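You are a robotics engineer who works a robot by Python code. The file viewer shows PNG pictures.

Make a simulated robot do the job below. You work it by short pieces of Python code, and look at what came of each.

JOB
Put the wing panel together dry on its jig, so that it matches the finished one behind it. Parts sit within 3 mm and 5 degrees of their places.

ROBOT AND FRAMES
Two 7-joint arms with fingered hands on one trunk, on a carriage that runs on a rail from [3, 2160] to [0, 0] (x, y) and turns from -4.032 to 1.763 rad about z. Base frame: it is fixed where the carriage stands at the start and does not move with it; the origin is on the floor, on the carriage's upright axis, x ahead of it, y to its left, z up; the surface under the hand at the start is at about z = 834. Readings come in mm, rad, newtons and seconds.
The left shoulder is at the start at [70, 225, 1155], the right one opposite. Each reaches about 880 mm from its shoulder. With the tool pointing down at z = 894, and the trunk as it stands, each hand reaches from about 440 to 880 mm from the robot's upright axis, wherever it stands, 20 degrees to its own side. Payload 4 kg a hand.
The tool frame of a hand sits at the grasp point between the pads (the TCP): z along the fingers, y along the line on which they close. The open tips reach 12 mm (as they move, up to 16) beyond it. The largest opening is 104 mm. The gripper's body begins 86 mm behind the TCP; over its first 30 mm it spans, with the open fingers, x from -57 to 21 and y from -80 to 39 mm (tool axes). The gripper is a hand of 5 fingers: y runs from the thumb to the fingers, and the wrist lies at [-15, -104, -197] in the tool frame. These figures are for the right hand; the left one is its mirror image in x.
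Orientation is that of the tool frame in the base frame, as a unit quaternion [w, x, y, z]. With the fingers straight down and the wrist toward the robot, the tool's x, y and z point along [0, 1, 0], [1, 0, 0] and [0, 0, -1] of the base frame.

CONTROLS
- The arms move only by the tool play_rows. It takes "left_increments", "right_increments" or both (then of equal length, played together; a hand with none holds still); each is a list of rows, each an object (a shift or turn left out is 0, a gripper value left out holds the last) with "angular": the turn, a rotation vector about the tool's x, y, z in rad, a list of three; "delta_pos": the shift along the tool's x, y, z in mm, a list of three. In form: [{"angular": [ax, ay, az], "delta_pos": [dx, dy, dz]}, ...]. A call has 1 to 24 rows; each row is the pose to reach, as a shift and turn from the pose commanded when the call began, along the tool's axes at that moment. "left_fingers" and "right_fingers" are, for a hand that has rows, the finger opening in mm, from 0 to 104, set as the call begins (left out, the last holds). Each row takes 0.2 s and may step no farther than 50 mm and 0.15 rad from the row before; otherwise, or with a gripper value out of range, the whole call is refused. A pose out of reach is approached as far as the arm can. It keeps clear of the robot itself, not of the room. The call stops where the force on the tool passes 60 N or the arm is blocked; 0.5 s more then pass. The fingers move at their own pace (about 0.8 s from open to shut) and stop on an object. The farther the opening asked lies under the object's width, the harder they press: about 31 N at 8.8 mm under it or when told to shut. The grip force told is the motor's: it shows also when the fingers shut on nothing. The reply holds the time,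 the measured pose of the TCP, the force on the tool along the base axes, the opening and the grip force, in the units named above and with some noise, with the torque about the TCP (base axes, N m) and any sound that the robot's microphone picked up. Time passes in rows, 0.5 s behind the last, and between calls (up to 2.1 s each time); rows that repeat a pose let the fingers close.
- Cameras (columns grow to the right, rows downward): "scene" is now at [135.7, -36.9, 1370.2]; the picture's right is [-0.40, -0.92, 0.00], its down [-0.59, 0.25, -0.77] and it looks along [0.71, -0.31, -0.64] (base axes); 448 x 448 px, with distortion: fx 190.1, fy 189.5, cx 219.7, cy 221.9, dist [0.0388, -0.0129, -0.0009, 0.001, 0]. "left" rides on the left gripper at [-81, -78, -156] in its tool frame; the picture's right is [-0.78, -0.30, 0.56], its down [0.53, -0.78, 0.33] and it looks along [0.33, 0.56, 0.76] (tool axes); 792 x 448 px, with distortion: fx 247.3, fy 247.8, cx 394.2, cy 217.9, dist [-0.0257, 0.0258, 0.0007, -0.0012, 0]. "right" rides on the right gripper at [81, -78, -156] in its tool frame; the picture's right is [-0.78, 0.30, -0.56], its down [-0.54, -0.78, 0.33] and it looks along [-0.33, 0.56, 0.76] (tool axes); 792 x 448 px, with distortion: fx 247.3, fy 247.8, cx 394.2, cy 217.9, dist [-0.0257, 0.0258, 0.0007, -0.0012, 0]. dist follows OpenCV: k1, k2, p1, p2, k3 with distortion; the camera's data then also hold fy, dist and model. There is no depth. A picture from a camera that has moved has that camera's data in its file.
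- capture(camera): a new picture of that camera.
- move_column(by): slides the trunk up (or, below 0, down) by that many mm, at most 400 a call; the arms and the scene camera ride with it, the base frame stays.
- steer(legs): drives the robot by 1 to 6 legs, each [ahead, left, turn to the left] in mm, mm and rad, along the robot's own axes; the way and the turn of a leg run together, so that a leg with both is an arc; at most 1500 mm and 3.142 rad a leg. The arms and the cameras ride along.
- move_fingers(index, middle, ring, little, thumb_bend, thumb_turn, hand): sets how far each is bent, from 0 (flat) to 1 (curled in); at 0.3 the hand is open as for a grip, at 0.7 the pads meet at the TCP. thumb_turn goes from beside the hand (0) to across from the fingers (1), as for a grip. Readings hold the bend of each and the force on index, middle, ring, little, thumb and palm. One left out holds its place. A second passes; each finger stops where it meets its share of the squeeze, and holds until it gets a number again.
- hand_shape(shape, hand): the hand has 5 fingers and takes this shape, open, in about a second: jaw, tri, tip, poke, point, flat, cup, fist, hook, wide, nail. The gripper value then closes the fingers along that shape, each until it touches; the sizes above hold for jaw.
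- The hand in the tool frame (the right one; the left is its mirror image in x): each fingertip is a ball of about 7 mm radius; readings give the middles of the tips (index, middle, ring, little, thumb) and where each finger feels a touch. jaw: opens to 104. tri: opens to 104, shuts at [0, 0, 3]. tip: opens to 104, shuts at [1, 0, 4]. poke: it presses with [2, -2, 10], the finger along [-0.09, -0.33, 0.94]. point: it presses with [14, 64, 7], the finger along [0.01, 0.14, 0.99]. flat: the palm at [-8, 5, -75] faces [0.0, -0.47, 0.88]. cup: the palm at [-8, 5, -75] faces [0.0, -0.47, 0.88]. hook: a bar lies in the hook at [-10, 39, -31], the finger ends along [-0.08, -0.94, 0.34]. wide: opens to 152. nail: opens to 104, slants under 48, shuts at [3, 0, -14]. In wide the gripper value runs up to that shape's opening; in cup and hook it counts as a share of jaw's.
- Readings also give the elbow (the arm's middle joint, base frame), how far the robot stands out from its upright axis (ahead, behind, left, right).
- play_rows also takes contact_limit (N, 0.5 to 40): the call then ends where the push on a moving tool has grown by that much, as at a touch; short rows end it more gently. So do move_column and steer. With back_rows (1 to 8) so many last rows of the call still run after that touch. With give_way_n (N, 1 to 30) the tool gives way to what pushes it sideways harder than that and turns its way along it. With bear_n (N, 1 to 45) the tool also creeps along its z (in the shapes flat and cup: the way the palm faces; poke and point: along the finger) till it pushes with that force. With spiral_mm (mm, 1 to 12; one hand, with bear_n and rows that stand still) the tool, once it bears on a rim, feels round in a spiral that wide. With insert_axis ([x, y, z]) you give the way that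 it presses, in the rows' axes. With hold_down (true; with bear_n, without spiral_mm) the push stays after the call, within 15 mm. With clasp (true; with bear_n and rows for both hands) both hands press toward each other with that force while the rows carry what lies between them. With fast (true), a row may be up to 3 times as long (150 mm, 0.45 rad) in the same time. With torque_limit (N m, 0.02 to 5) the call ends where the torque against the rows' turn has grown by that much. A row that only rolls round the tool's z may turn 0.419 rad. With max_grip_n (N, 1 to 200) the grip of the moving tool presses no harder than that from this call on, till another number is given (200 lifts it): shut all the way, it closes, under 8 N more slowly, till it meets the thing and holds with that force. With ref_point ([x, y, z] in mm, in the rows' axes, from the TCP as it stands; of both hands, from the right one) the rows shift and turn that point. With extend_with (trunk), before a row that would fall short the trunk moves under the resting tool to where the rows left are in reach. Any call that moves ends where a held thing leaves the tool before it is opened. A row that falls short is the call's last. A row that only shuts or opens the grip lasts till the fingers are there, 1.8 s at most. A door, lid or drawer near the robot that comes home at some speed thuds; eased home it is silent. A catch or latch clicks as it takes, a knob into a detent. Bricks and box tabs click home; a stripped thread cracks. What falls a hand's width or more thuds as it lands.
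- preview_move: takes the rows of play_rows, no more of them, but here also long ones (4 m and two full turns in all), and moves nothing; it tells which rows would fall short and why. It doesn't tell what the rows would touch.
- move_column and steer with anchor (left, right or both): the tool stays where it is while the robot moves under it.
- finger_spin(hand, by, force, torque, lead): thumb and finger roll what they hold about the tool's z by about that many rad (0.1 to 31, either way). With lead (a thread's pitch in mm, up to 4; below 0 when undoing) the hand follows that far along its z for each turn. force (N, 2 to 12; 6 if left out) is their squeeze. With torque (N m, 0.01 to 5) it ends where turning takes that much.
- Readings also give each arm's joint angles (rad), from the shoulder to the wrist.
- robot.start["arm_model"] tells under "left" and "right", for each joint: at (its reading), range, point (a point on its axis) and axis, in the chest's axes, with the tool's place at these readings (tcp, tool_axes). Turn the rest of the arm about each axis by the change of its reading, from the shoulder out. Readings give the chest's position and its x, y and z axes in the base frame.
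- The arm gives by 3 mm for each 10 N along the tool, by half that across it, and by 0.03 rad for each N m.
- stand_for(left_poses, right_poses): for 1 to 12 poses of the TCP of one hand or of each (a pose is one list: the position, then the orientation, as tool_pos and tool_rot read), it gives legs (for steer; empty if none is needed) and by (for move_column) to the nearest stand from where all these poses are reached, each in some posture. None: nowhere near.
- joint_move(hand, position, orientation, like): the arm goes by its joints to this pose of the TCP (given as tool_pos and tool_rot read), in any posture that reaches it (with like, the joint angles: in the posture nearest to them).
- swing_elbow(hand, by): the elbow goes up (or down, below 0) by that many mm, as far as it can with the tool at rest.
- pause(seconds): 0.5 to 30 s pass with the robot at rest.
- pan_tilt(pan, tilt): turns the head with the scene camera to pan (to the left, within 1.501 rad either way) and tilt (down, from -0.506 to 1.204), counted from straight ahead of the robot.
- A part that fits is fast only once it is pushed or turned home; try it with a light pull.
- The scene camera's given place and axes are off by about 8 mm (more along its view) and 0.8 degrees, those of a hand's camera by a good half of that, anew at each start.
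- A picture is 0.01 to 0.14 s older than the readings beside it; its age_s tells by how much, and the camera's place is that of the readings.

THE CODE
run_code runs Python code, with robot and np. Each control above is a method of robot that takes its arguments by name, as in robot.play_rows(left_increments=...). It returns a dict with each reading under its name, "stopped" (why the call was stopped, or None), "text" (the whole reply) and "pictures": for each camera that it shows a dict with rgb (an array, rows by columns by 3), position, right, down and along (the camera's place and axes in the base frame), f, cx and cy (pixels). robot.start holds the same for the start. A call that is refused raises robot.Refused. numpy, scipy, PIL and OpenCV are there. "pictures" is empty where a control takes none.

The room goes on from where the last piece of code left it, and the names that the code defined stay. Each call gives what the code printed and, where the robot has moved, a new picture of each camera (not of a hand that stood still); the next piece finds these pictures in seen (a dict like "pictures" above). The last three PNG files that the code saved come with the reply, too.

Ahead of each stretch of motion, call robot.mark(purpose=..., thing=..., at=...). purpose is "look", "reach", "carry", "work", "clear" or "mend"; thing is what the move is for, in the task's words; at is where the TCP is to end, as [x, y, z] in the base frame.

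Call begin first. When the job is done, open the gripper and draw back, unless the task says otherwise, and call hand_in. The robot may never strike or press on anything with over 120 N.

Request:
begin()

```text
The code runs in /workdir/runs/start0.
clock: 0.0
left_tool_pos: [538.7, -1.7, 1156.1]
left_tool_rot: [0.0, 0.706, 0.708, 0.0]
left_ft_force: [0.5, 0.5, 0.5]
left_torque: [0.0, -0.04, 0.03]
left_finger_gap: 103.5
left_grip_force: 0.0
left_shape: jaw
left_bend: [0.3, 0.3, 0.3, 0.3, 0.3, 0.97]
left_finger forces: [0.0, 0.1, 0.0, 0.0, 0.1, 0.1]
left_fingertips: [[-5.9, 58.0, 3.2], [10.8, 58.9, 3.9], [27.7, 60.1, -0.2], [42.4, 57.3, -19.8], [0.3, -59.3, 2.1]]
left_joint angles: [1.937, 0.34, -1.412, 1.703, -1.824, 1.667, -1.81]
left_elbow: [373.4, 320.9, 1274.9]
right_tool_pos: [391.5, -332.1, 1167.0]
right_tool_rot: [0.0, 0.707, 0.707, 0.0]
right_ft_force: [0.6, -0.1, 0.1]
right_torque: [0.01, 0.03, -0.02]
right_finger_gap: 103.8
right_grip_force: 0.0
right_shape: jaw
right_bend: [0.3, 0.3, 0.3, 0.3, 0.3, 0.97]
right_finger forces: [0.0, 0.1, 0.1, 0.0, 0.0, 0.0]
right_fingertips: [[6.3, 58.1, 2.6], [-10.9, 59.2, 4.5], [-28.7, 59.7, 0.5], [-43.4, 56.8, -18.1], [0.6, -59.1, 2.6]]
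right_joint angles: [0.257, 1.847, 0.393, 2.238, -1.375, 1.405, -2.386]
right_elbow: [63.2, -548.9, 1260.9]
trunk travel left (down, up): [-650.0, 290.0]
robot x, y, heading: [0.1, 0.5, 0.002]
stands out: [615.0, 228.0, 2380.0, 627.0]
chest position: [0.1, 0.3, 1154.8]
chest axes: [[1.0, 0.0, 0.0], [0.0, 1.0, 0.0], [0.0, 0.0, 1.0]]
head pan, tilt: [-0.407, 0.691]
at 0 s; pictures: scene, right, left
```

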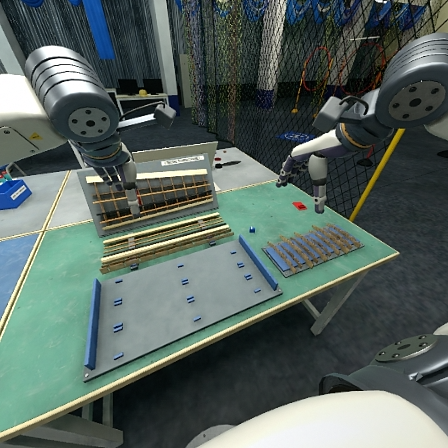

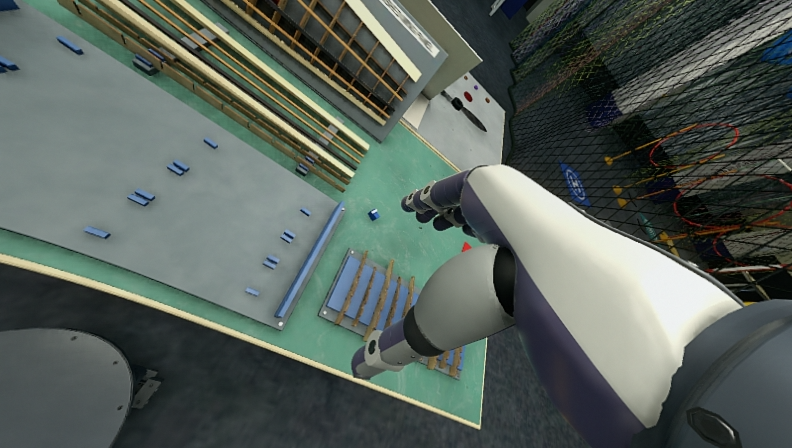

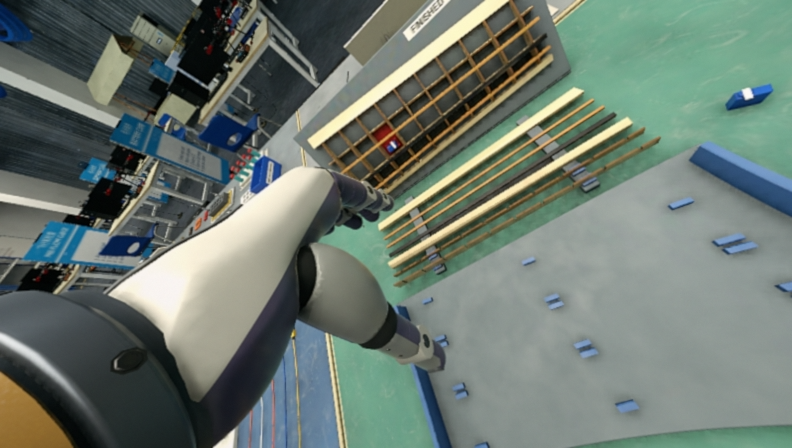

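```python
from PIL import Image
import cv2, os, json
print(robot.start.keys())
P=robot.start['pictures']
for k,v in P.items():
    print(k,{a:(b if a!='rgb' else b.shape) for a,b in v.items()})
def up(rgb,box,s,name):
    x0,y0,x1,y1=box
    im=cv2.resize(rgb[y0:y1,x0:x1],None,fx=s,fy=s,interpolation=cv2.INTER_CUBIC)
    Image.fromarray(im).save(name)
up(P['scene']['rgb'],(60,130,400,400),4,'a.png')
up(P['right']['rgb'],(0,0,500,440),3,'b.png')
up(P['left']['rgb'],(290,0,792,448),3,'c.png')
print(robot.start['arm_model'])
print([m for m in dir(robot) if not m.startswith('_')])
```

```text
dict_keys(['stopped', 'text', 'clock', 'left_tool_pos', 'left_tool_rot', 'left_ft_force', 'left_torque', 'left_finger_gap', 'left_grip_force', 'left_shape', 'left_bend', 'left_finger forces', 'left_fingertips', 'left_joint angles', 'left_elbow', 'right_tool_pos', 'right_tool_rot', 'right_ft_force', 'right_torque', 'right_finger_gap', 'right_grip_force', 'right_shape', 'right_bend', 'right_finger forces', 'right_fingertips', 'right_joint angles', 'right_elbow', 'trunk travel left (down, up)', 'robot x, y, heading', 'stands out', 'chest position', 'chest axes', 'head pan, tilt', 'pictures', 'arm_model'])
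scene {'position': array([ 135.7,  -36.9, 1370.2]), 'right': array([-0.3961, -0.9182,  0.    ]), 'down': array([-0.5851,  0.2524, -0.7707]), 'along': array([ 0.7077, -0.3053, -0.6372]), 'f': 190.1, 'cx': 219.7, 'cy': 221.9, 'fy': 189.5, 'dist': array([ 0.0388, -0.0129, -0.0009,  0.001 ,  0.    ]), 'model': 'radial', 'age_s': 0.091, 'rgb': (448, 448, 3)}
right {'position': array([ 314.1, -251.7, 1323.7]), 'right': array([ 0.2972, -0.775 ,  0.5577]), 'down': array([-0.7763, -0.5362, -0.3314]), 'along': array([ 0.5559, -0.3345, -0.761 ]), 'f': 247.3, 'cx': 394.2, 'cy': 217.9, 'fy': 247.8, 'dist': array([-0.0257,  0.0258,  0.0007, -0.0012,  0.    ]), 'model': 'radial', 'age_s': 0.076, 'rgb': (448, 792, 3)}
left {'position': array([ 462.4,  -81.9, 1311.8]), 'right': array([-0.2944, -0.7773, -0.5559]), 'down': array([-0.7783,  0.5325, -0.3325]), 'along': array([ 0.5545,  0.3348, -0.7618]), 'f': 247.3, 'cx': 394.2, 'cy': 217.9, 'fy': 247.8, 'dist': array([-0.0257,  0.0258,  0.0007, -0.0012,  0.    ]), 'model': 'radial', 'age_s': 0.098, 'rgb': (448, 792, 3)}
{'left': {'at': [1.93801, 0.33964, -1.41215, 1.70327, -1.82335, 1.66644, -1.80956], 'range': [[-1.15192, 2.96706], [-0.40143, 2.56563], [-2.56563, 2.56563], [0.03491, 2.51327], [-2.86234, 2.86234], [-2.00713, 2.00713], [-3.00197, 3.00197]], 'point': [[70.0, 155.0, 0.0], [70.0, 225.0, 0.0], [159.7, 259.0, 34.5], [374.2, 319.6, 120.4], [405.8, 224.8, 150.2], [434.5, 14.4, 197.7], [467.6, 14.4, 153.8]], 'axis': [[0.0, -1.0, 0.0], [-0.359, 0.0, 0.9333], [-0.88, -0.3331, -0.3385], [0.4036, -0.1489, -0.9027], [-0.1319, 0.9669, -0.2185], [0.7758, 0.2379, 0.5844], [-0.6016, -0.0003, 0.7988]], 'slides': [False, False, False, False, False, False, False], 'tcp': [538.9, -0.6, 0.5], 'tool_axes': [[-0.0013, 1.0, -0.0006], [1.0, 0.0013, -0.0002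], [-0.0002, -0.0006, -1.0]]}, 'right': {'at': [0.25587, 1.84726, 0.39305, 2.23699, -1.37462, 1.40551, -2.38639], 'range': [[-1.15192, 2.96706], [-0.40143, 2.56563], [-2.56563, 2.56563], [0.03491, 2.51327], [-2.86234, 2.86234], [-2.00713, 2.00713], [-3.00197, 3.00197]], 'point': [[70.0, -155.0, 0.0], [70.0, -225.0, 0.0], [62.9, -323.1, 26.9], [62.5, -550.0, 101.6], [140.1, -494.6, 143.8], [286.3, -347.3, 209.3], [319.4, -347.3, 165.4]], 'axis': [[0.0, -1.0, 0.0], [-0.9674, 0.0, -0.2531], [-0.0691, -0.962, 0.264], [-0.5954, 0.2521, 0.7628], [0.672, 0.6766, 0.3009], [-0.5479, 0.7277, -0.4126], [0.602, 0.0005, -0.7985]], 'slides': [False, False, False, False, False, False, False], 'tcp': [390.8, -332.2, 12.1], 'tool_axes': [[-0.0008, 1.0, 0.0], [1.0, 0.0008, 0.0002], [0.0002, 0.0, -1.0]]}}
['Refused', 'start']
at 0 s; pictures: a.png, b.png, c.png
```

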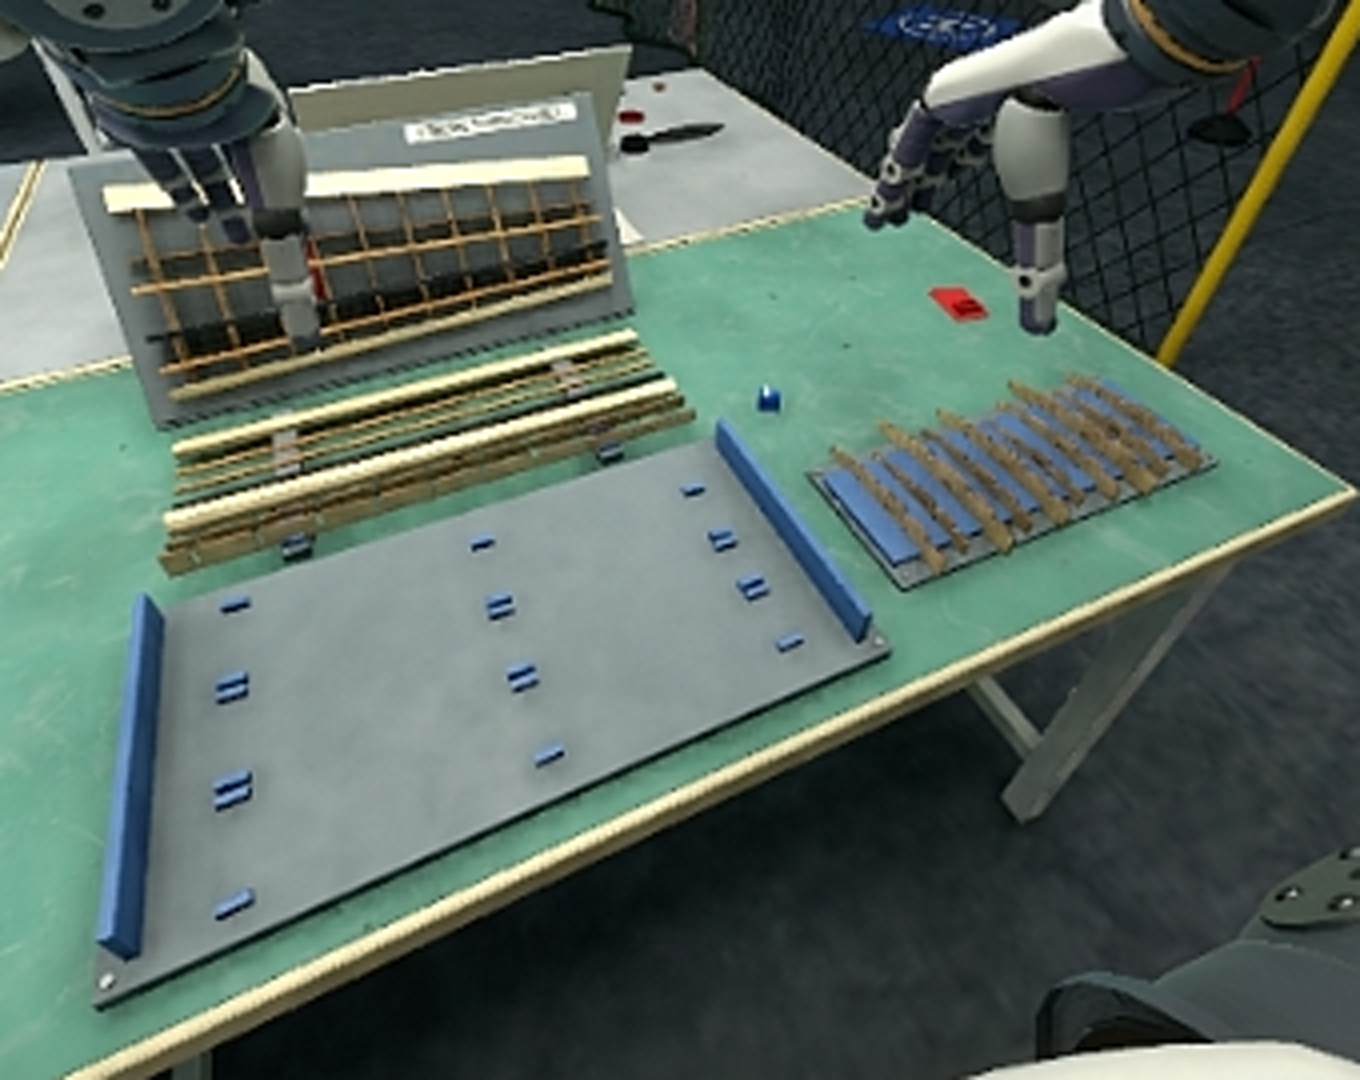

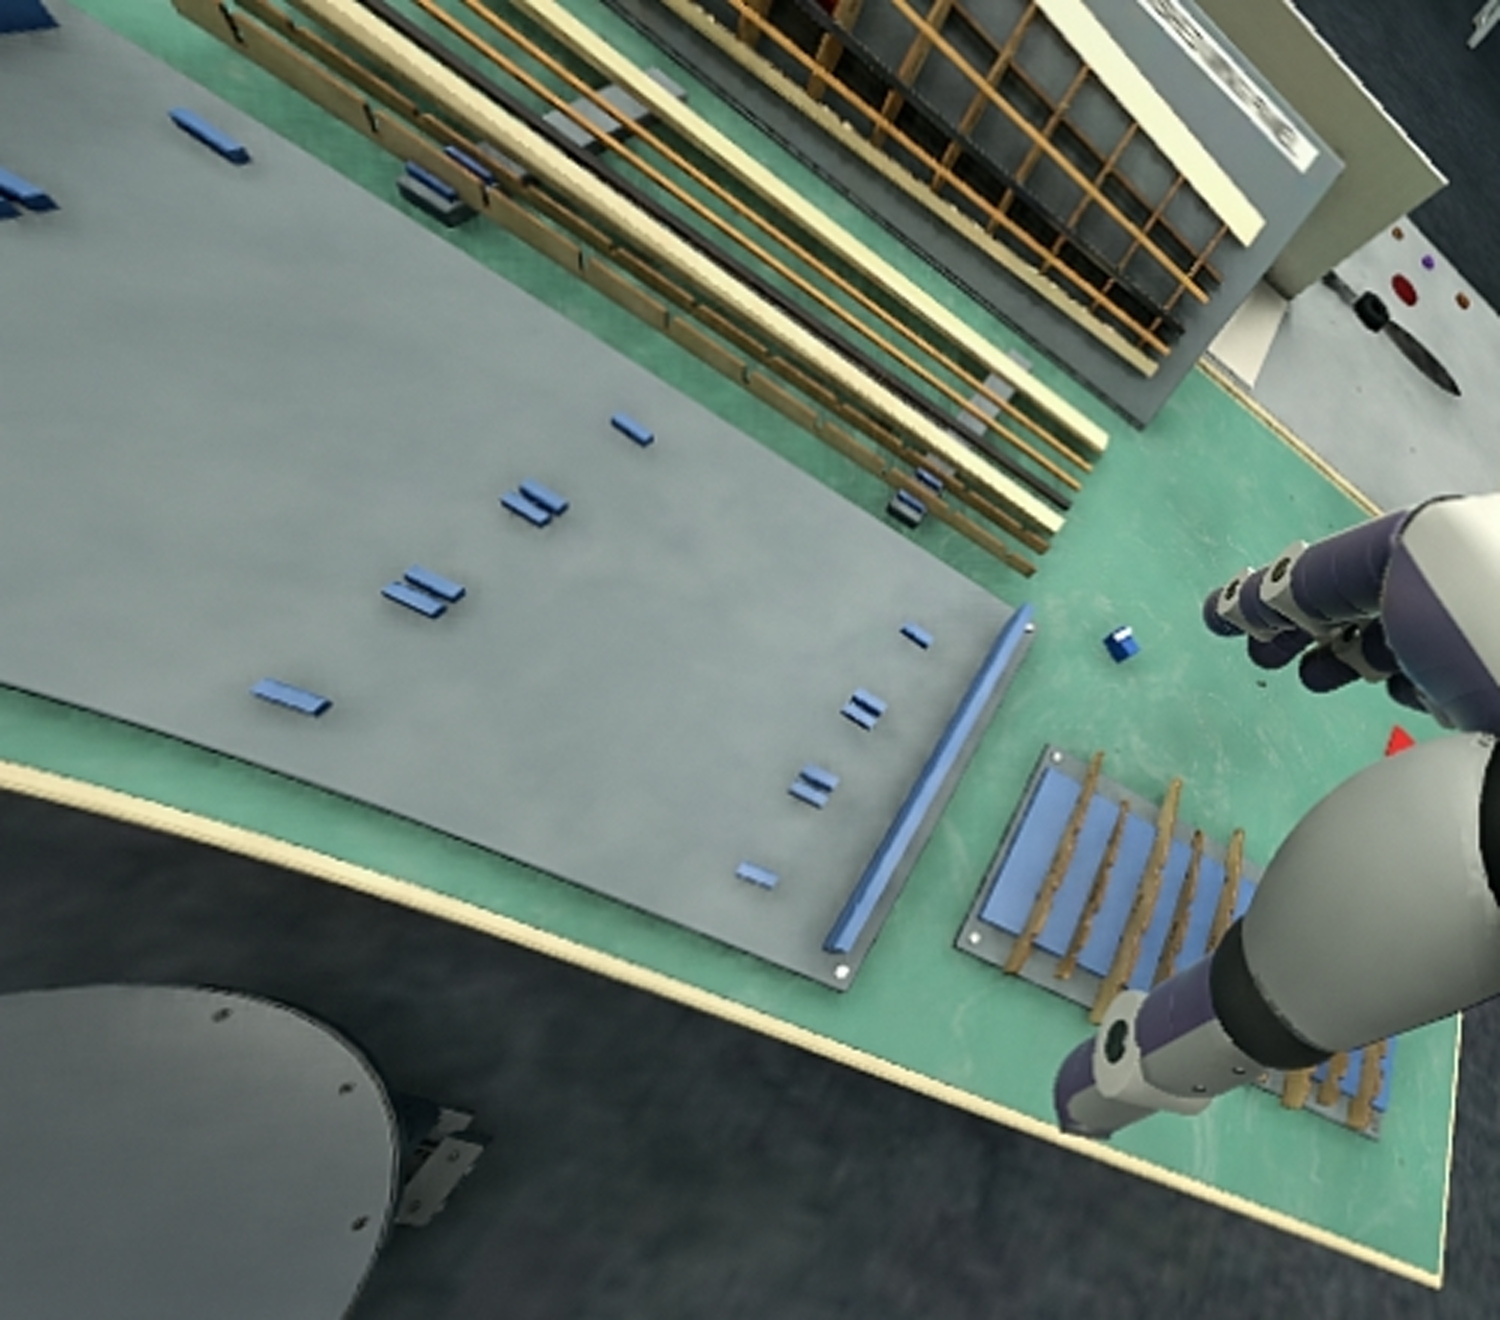

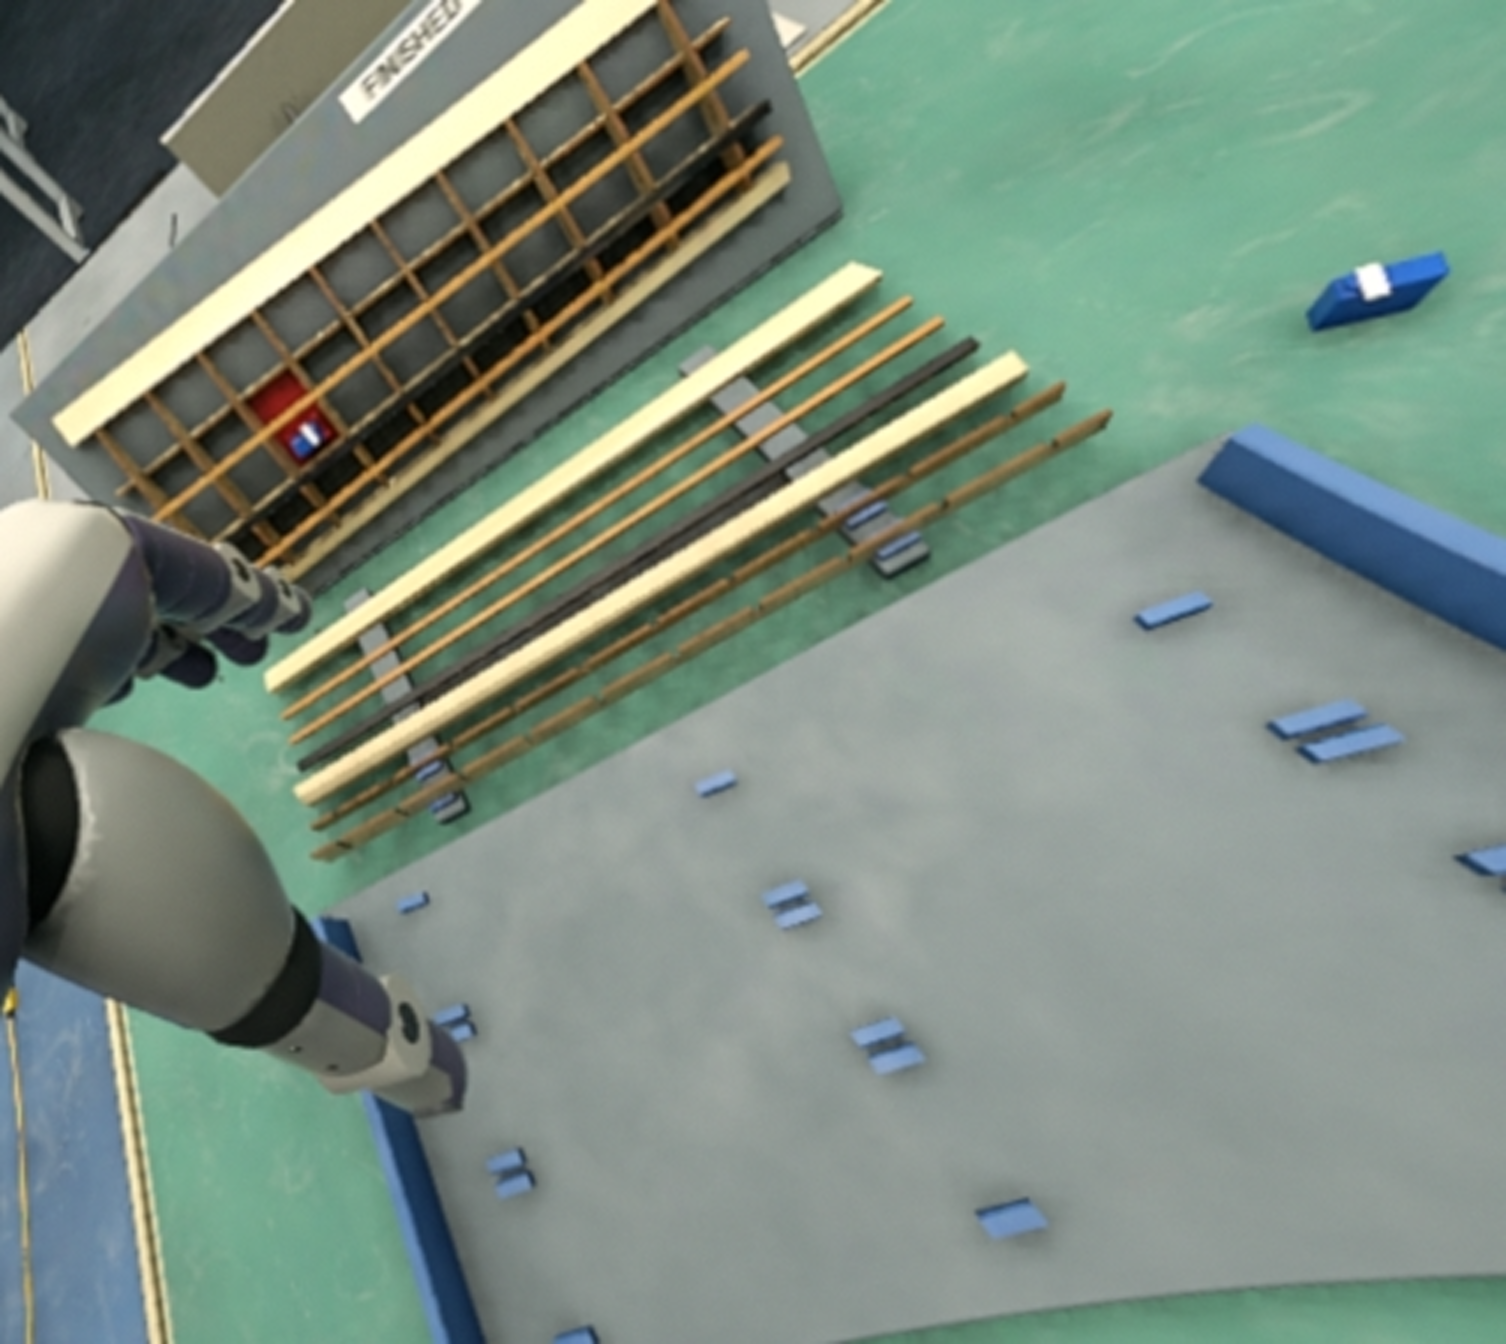

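```python
from scipy.spatial.transform import Rotation as Rot
import pickle
def camRK(c):
    R=np.array([c['right'],c['down'],c['along']],float)
    u,s,vt=np.linalg.svd(R); R=u@vt
    K=np.array([[c['f'],0,c['cx']],[0,c['fy'],c['cy']],[0,0,1.]])
    return R,K,np.array(c['dist'],float),np.array(c['position'],float)
def proj(c,X):
    R,K,d,p=camRK(c)
    X=np.asarray(X,float); sh=X.shape[:-1]
    Y=(X.reshape(-1,3)-p)@R.T
    z=np.maximum(Y[:,2],1e-3)
    x=Y[:,0]/z; y=Y[:,1]/z
    r2=x*x+y*y
    k=1+d[0]*r2+d[1]*r2**2+d[4]*r2**3
    xd=x*k+2*d[2]*x*y+d[3]*(r2+2*x*x); yd=y*k+d[2]*(r2+2*y*y)+2*d[3]*x*y
    uv=np.stack([K[0,0]*xd+K[0,2],K[1,1]*yd+K[1,2]],-1)
    uv[(Y[:,2]<1)|(r2>4.5)]=-1e4
    return uv.reshape(sh+(2,))
def ray(c,uv):
    R,K,d,p=camRK(c)
    uv=np.asarray(uv,float).reshape(-1,1,2)
    n=cv2.undistortPointsIter(uv,K,d,None,None,(3,100,1e-10)).reshape(-1,2)
    v=np.c_[n,np.ones(len(n))]@R
    return p,v/np.linalg.norm(v,axis=1)[:,None]
def onz(c,uv,z):
    p,v=ray(c,uv)
    return np.squeeze(p+v*((z-p[2])/v[:,2])[:,None])
def tri(obs):
    A=np.zeros((3,3));b=np.zeros(3);L=[]
    for c,uv in obs:
        p,v=ray(c,uv);v=v[0]
        M=np.eye(3)-np.outer(v,v);A+=M;b+=M@p;L.append((M,p))
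    X=np.linalg.solve(A,b)
    return X,[round(float(np.linalg.norm(M@(X-p))),1) for M,p in L]
def plane_view(c,o,eu,ev,nu,nv,s=1.):
    U,V=np.meshgrid(np.arange(int(nu*s))/s,np.arange(int(nv*s))/s)
    X=np.asarray(o,float)+U[...,None]*np.asarray(eu,float)+V[...,None]*np.asarray(ev,float)
    uv=proj(c,X).astype(np.float32)
    return cv2.remap(c['rgb'],uv[...,0],uv[...,1],cv2.INTER_CUBIC)
def top(c,z,x0,x1,y0,y1,s=1.,grid=50):
    # picture: up=+x, right=-y
    im=plane_view(c,[x1,y1,z],[0,-1,0],[-1,0,0],y1-y0,x1-x0,s).copy()
    if grid:
        for y in np.arange(np.ceil(y0/grid)*grid,y1,grid):
            u=int(round((y1-y)*s)); cv2.line(im,(u,0),(u,8),(255,255,0),1); cv2.putText(im,str(int(y)),(u-12,20),0,0.38,(255,255,0),1)
        for x in np.arange(np.ceil(x0/grid)*grid,x1,grid):
            v=int(round((x1-x)*s)); cv2.line(im,(0,v),(8,v),(255,255,0),1); cv2.putText(im,str(int(x)),(10,v+4),0,0.38,(255,255,0),1)
    return im
def save(im,n): Image.fromarray(np.ascontiguousarray(im)).save(n)
def avgcap(cam,n=8):
    L=[robot.capture(camera=cam)['pictures'][cam] for i in range(n)]
    c=dict(L[-1]); c['rgb']=np.clip(np.mean([l['rgb'].astype(float) for l in L],0)+.5,0,255).astype(np.uint8)
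    for k in ['position','right','down','along']: c[k]=np.mean([l[k] for l in L],0)
    return c
S0=avgcap('scene');R0=avgcap('right');L0=avgcap('left')
for c,n in [(S0,'a'),(R0,'b'),(L0,'c')]:
    save(top(c,834,250,1000,-750,450,1.25),n+'.png')
```

```text
at 0 s; pictures: a.png, b.png, c.png
```

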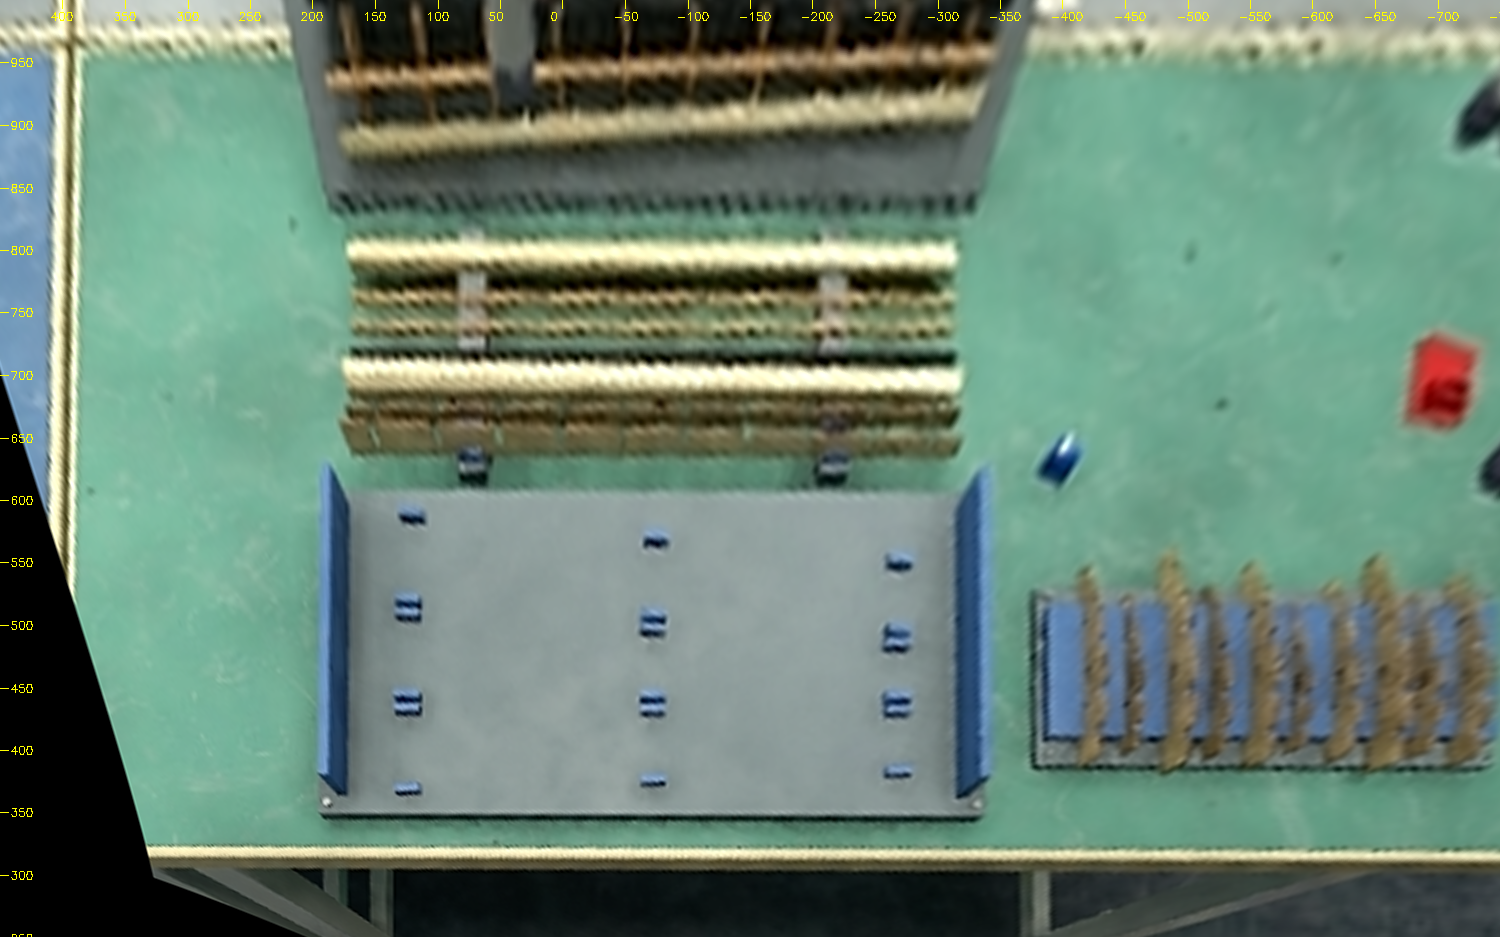

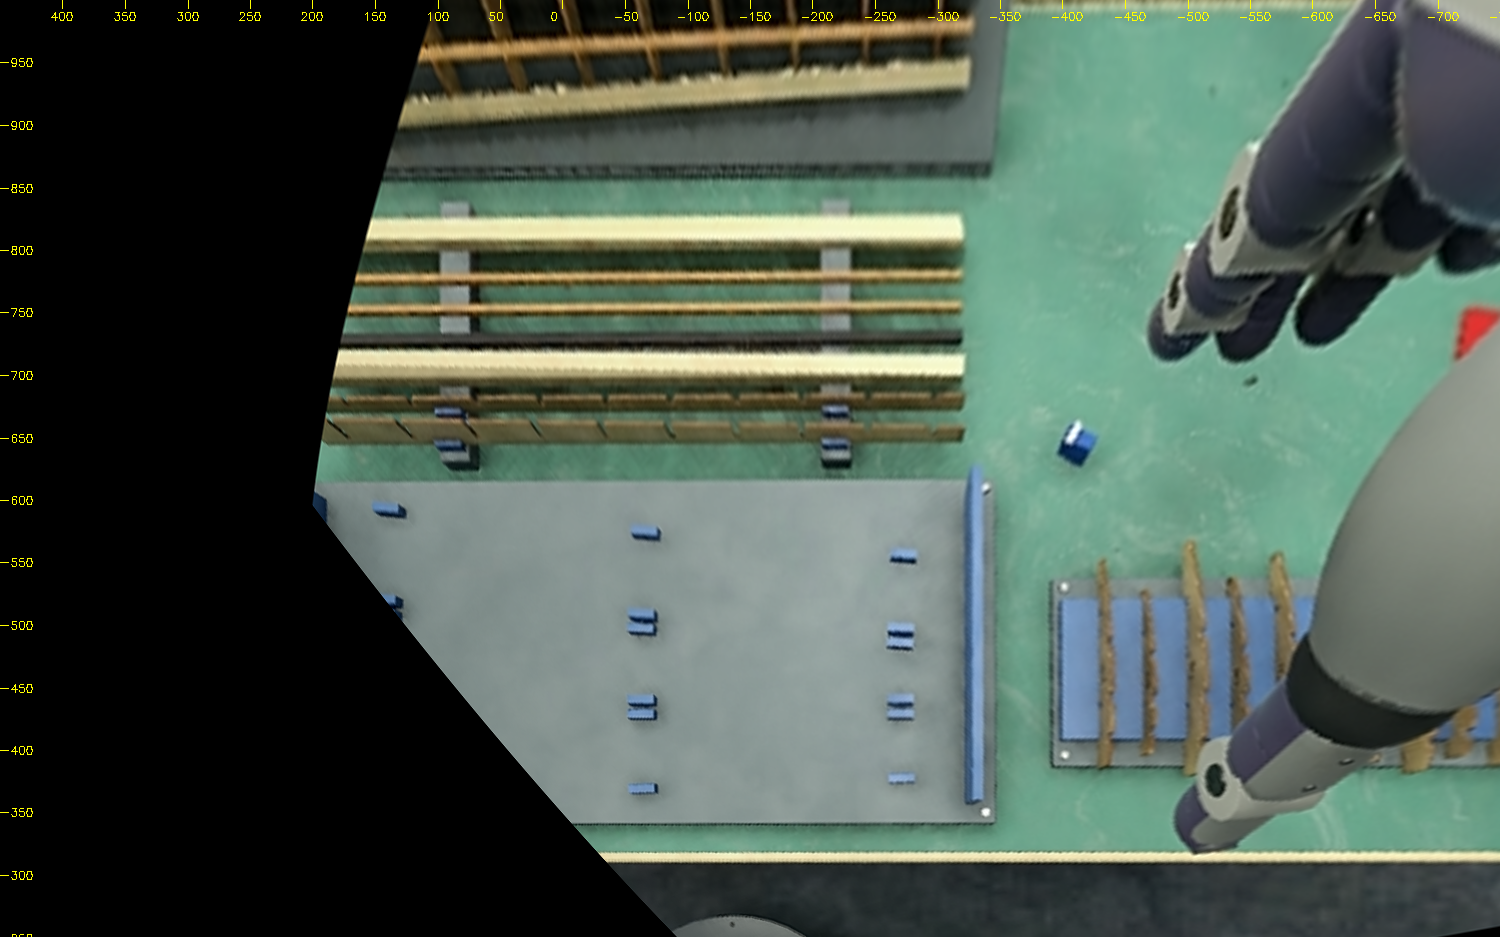

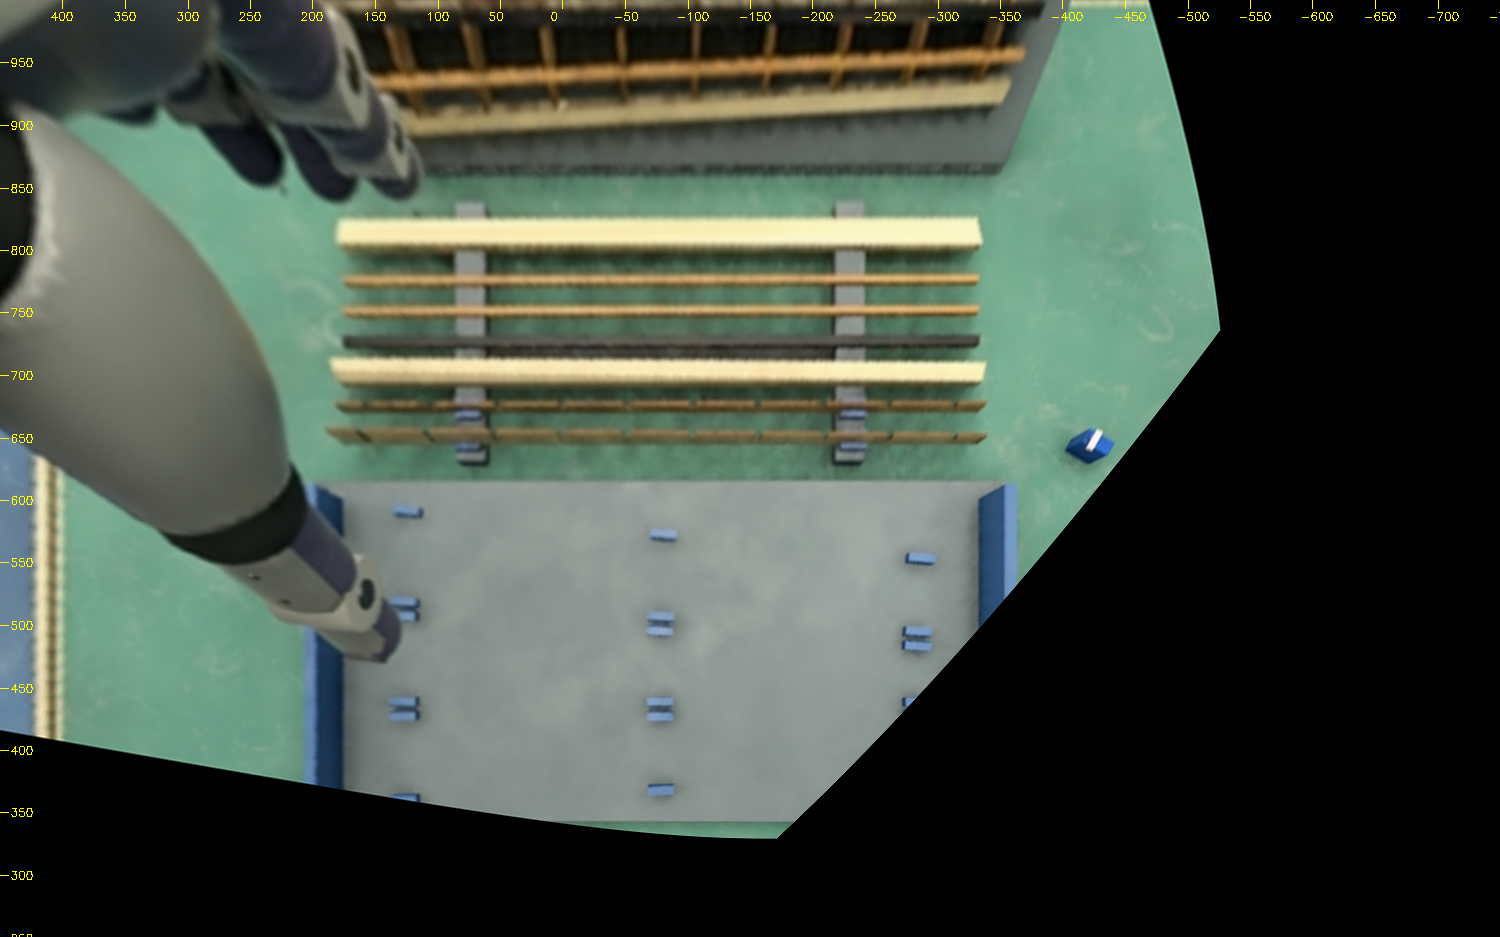

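```python
def crop(c,box,s,name=None,step=10):
    x0,y0,x1,y1=box
    M=np.array([[s,0,-x0*s],[0,s,-y0*s]],float)
    im=cv2.warpAffine(c['rgb'],M,(int((x1-x0)*s),int((y1-y0)*s)),flags=cv2.INTER_LANCZOS4)
    if step:
        for x in range(int(np.ceil(x0/step)*step),x1,step):
            u=int((x-x0)*s); cv2.line(im,(u,0),(u,7),(255,255,0),1); cv2.putText(im,str(x),(u-11,19),0,0.36,(255,255,0),1)
        for y in range(int(np.ceil(y0/step)*step),y1,step):
            v=int((y-y0)*s); cv2.line(im,(0,v),(7,v),(255,255,0),1); cv2.putText(im,str(y),(9,v+4),0,0.36,(255,255,0),1)
    if name: save(im,name)
    return im
crop(L0,(285,0,585,210),5,'a.png')
crop(R0,(190,0,460,160),5.5,'b.png')
crop(S0,(70,140,230,250),9,'c.png')
```

```text
at 0 s; pictures: a.png, b.png, c.png
```

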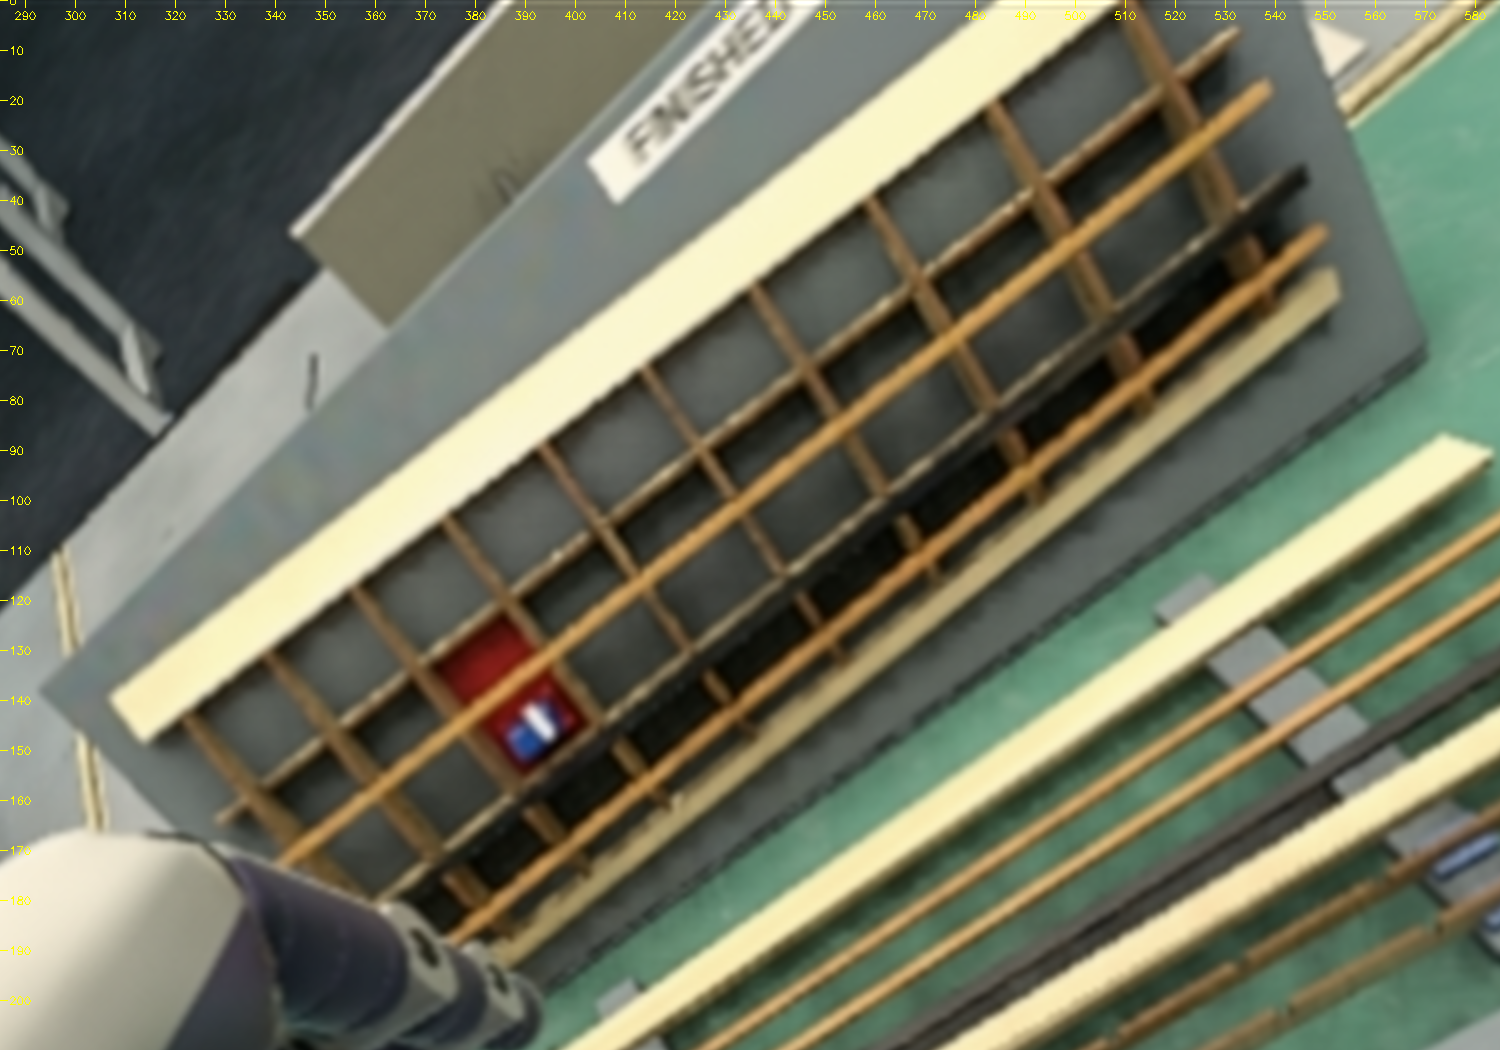

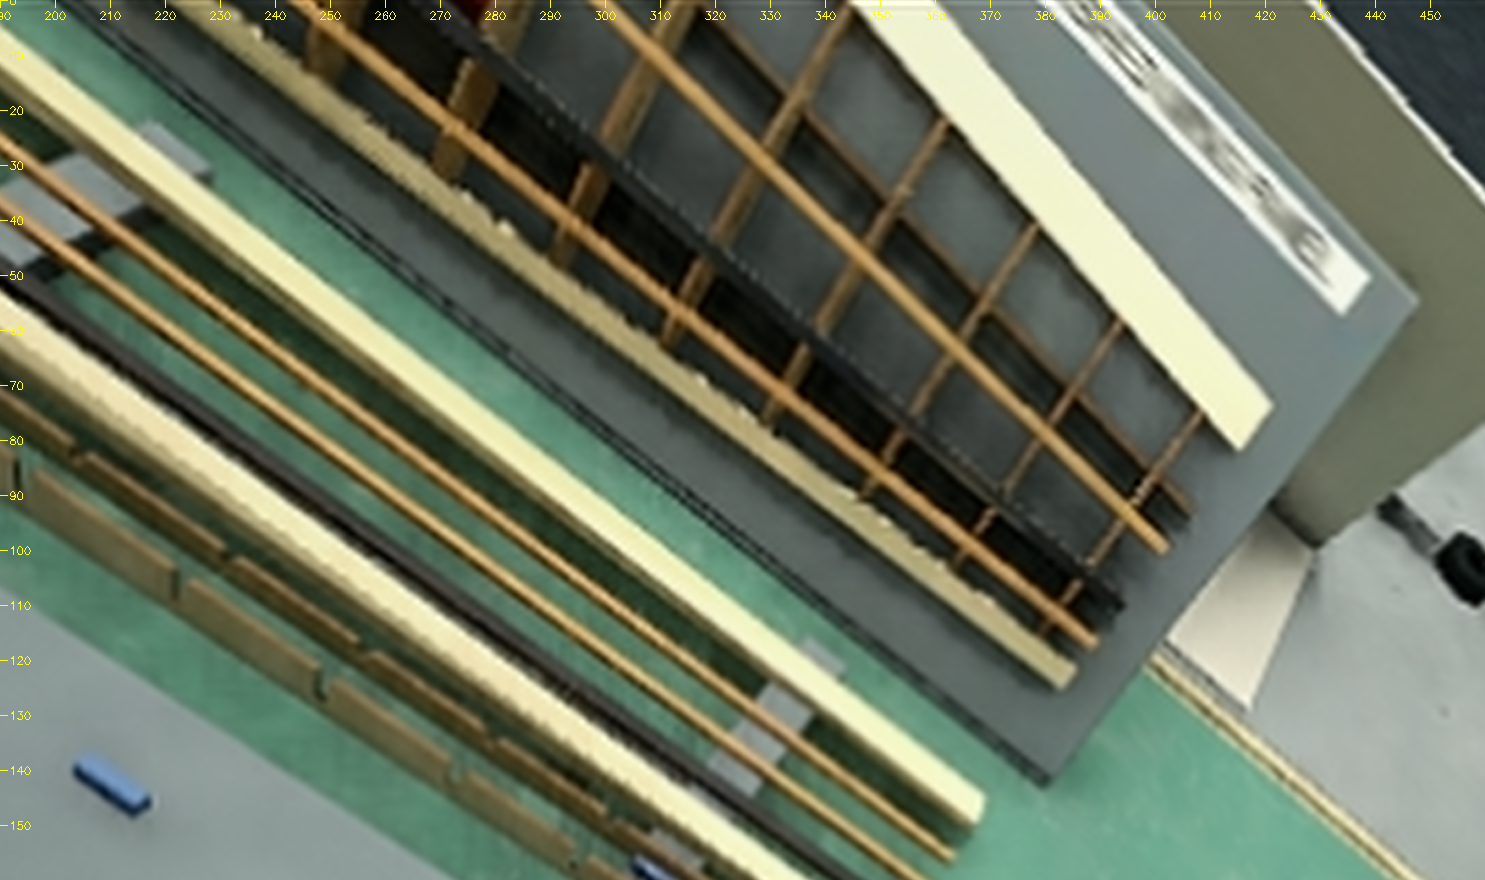

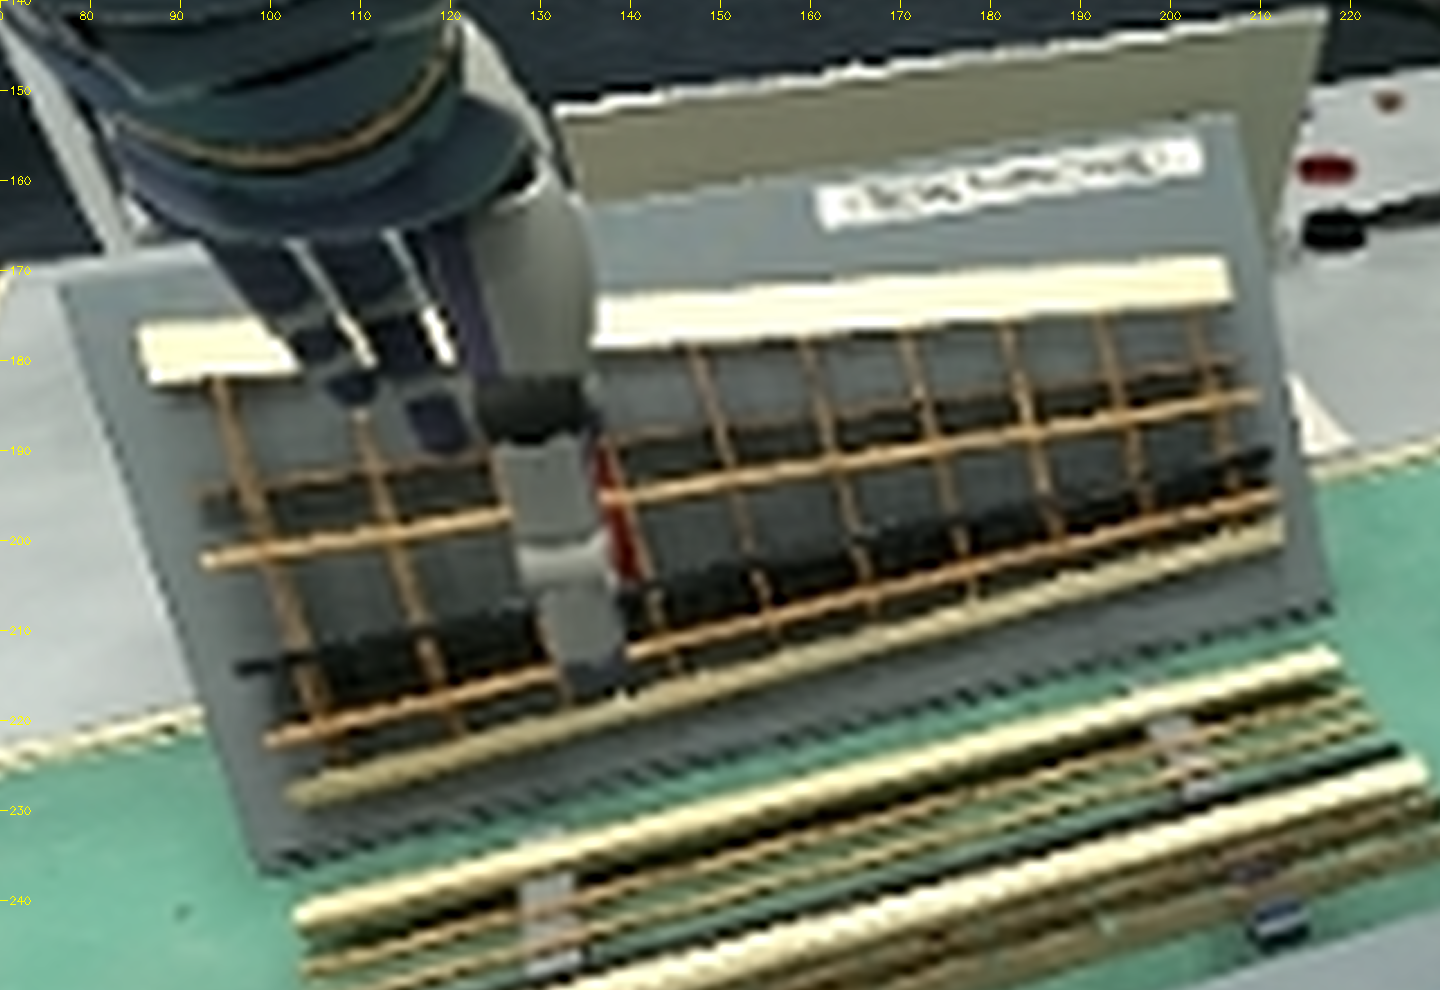

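```python
crop(R0,(310,235,480,390),8,'a.png')
crop(L0,(500,70,792,300),5,'b.png')
crop(S0,(240,190,380,290),10,'c.png')
```

```text
at 0 s; pictures: a.png, b.png, c.png
```

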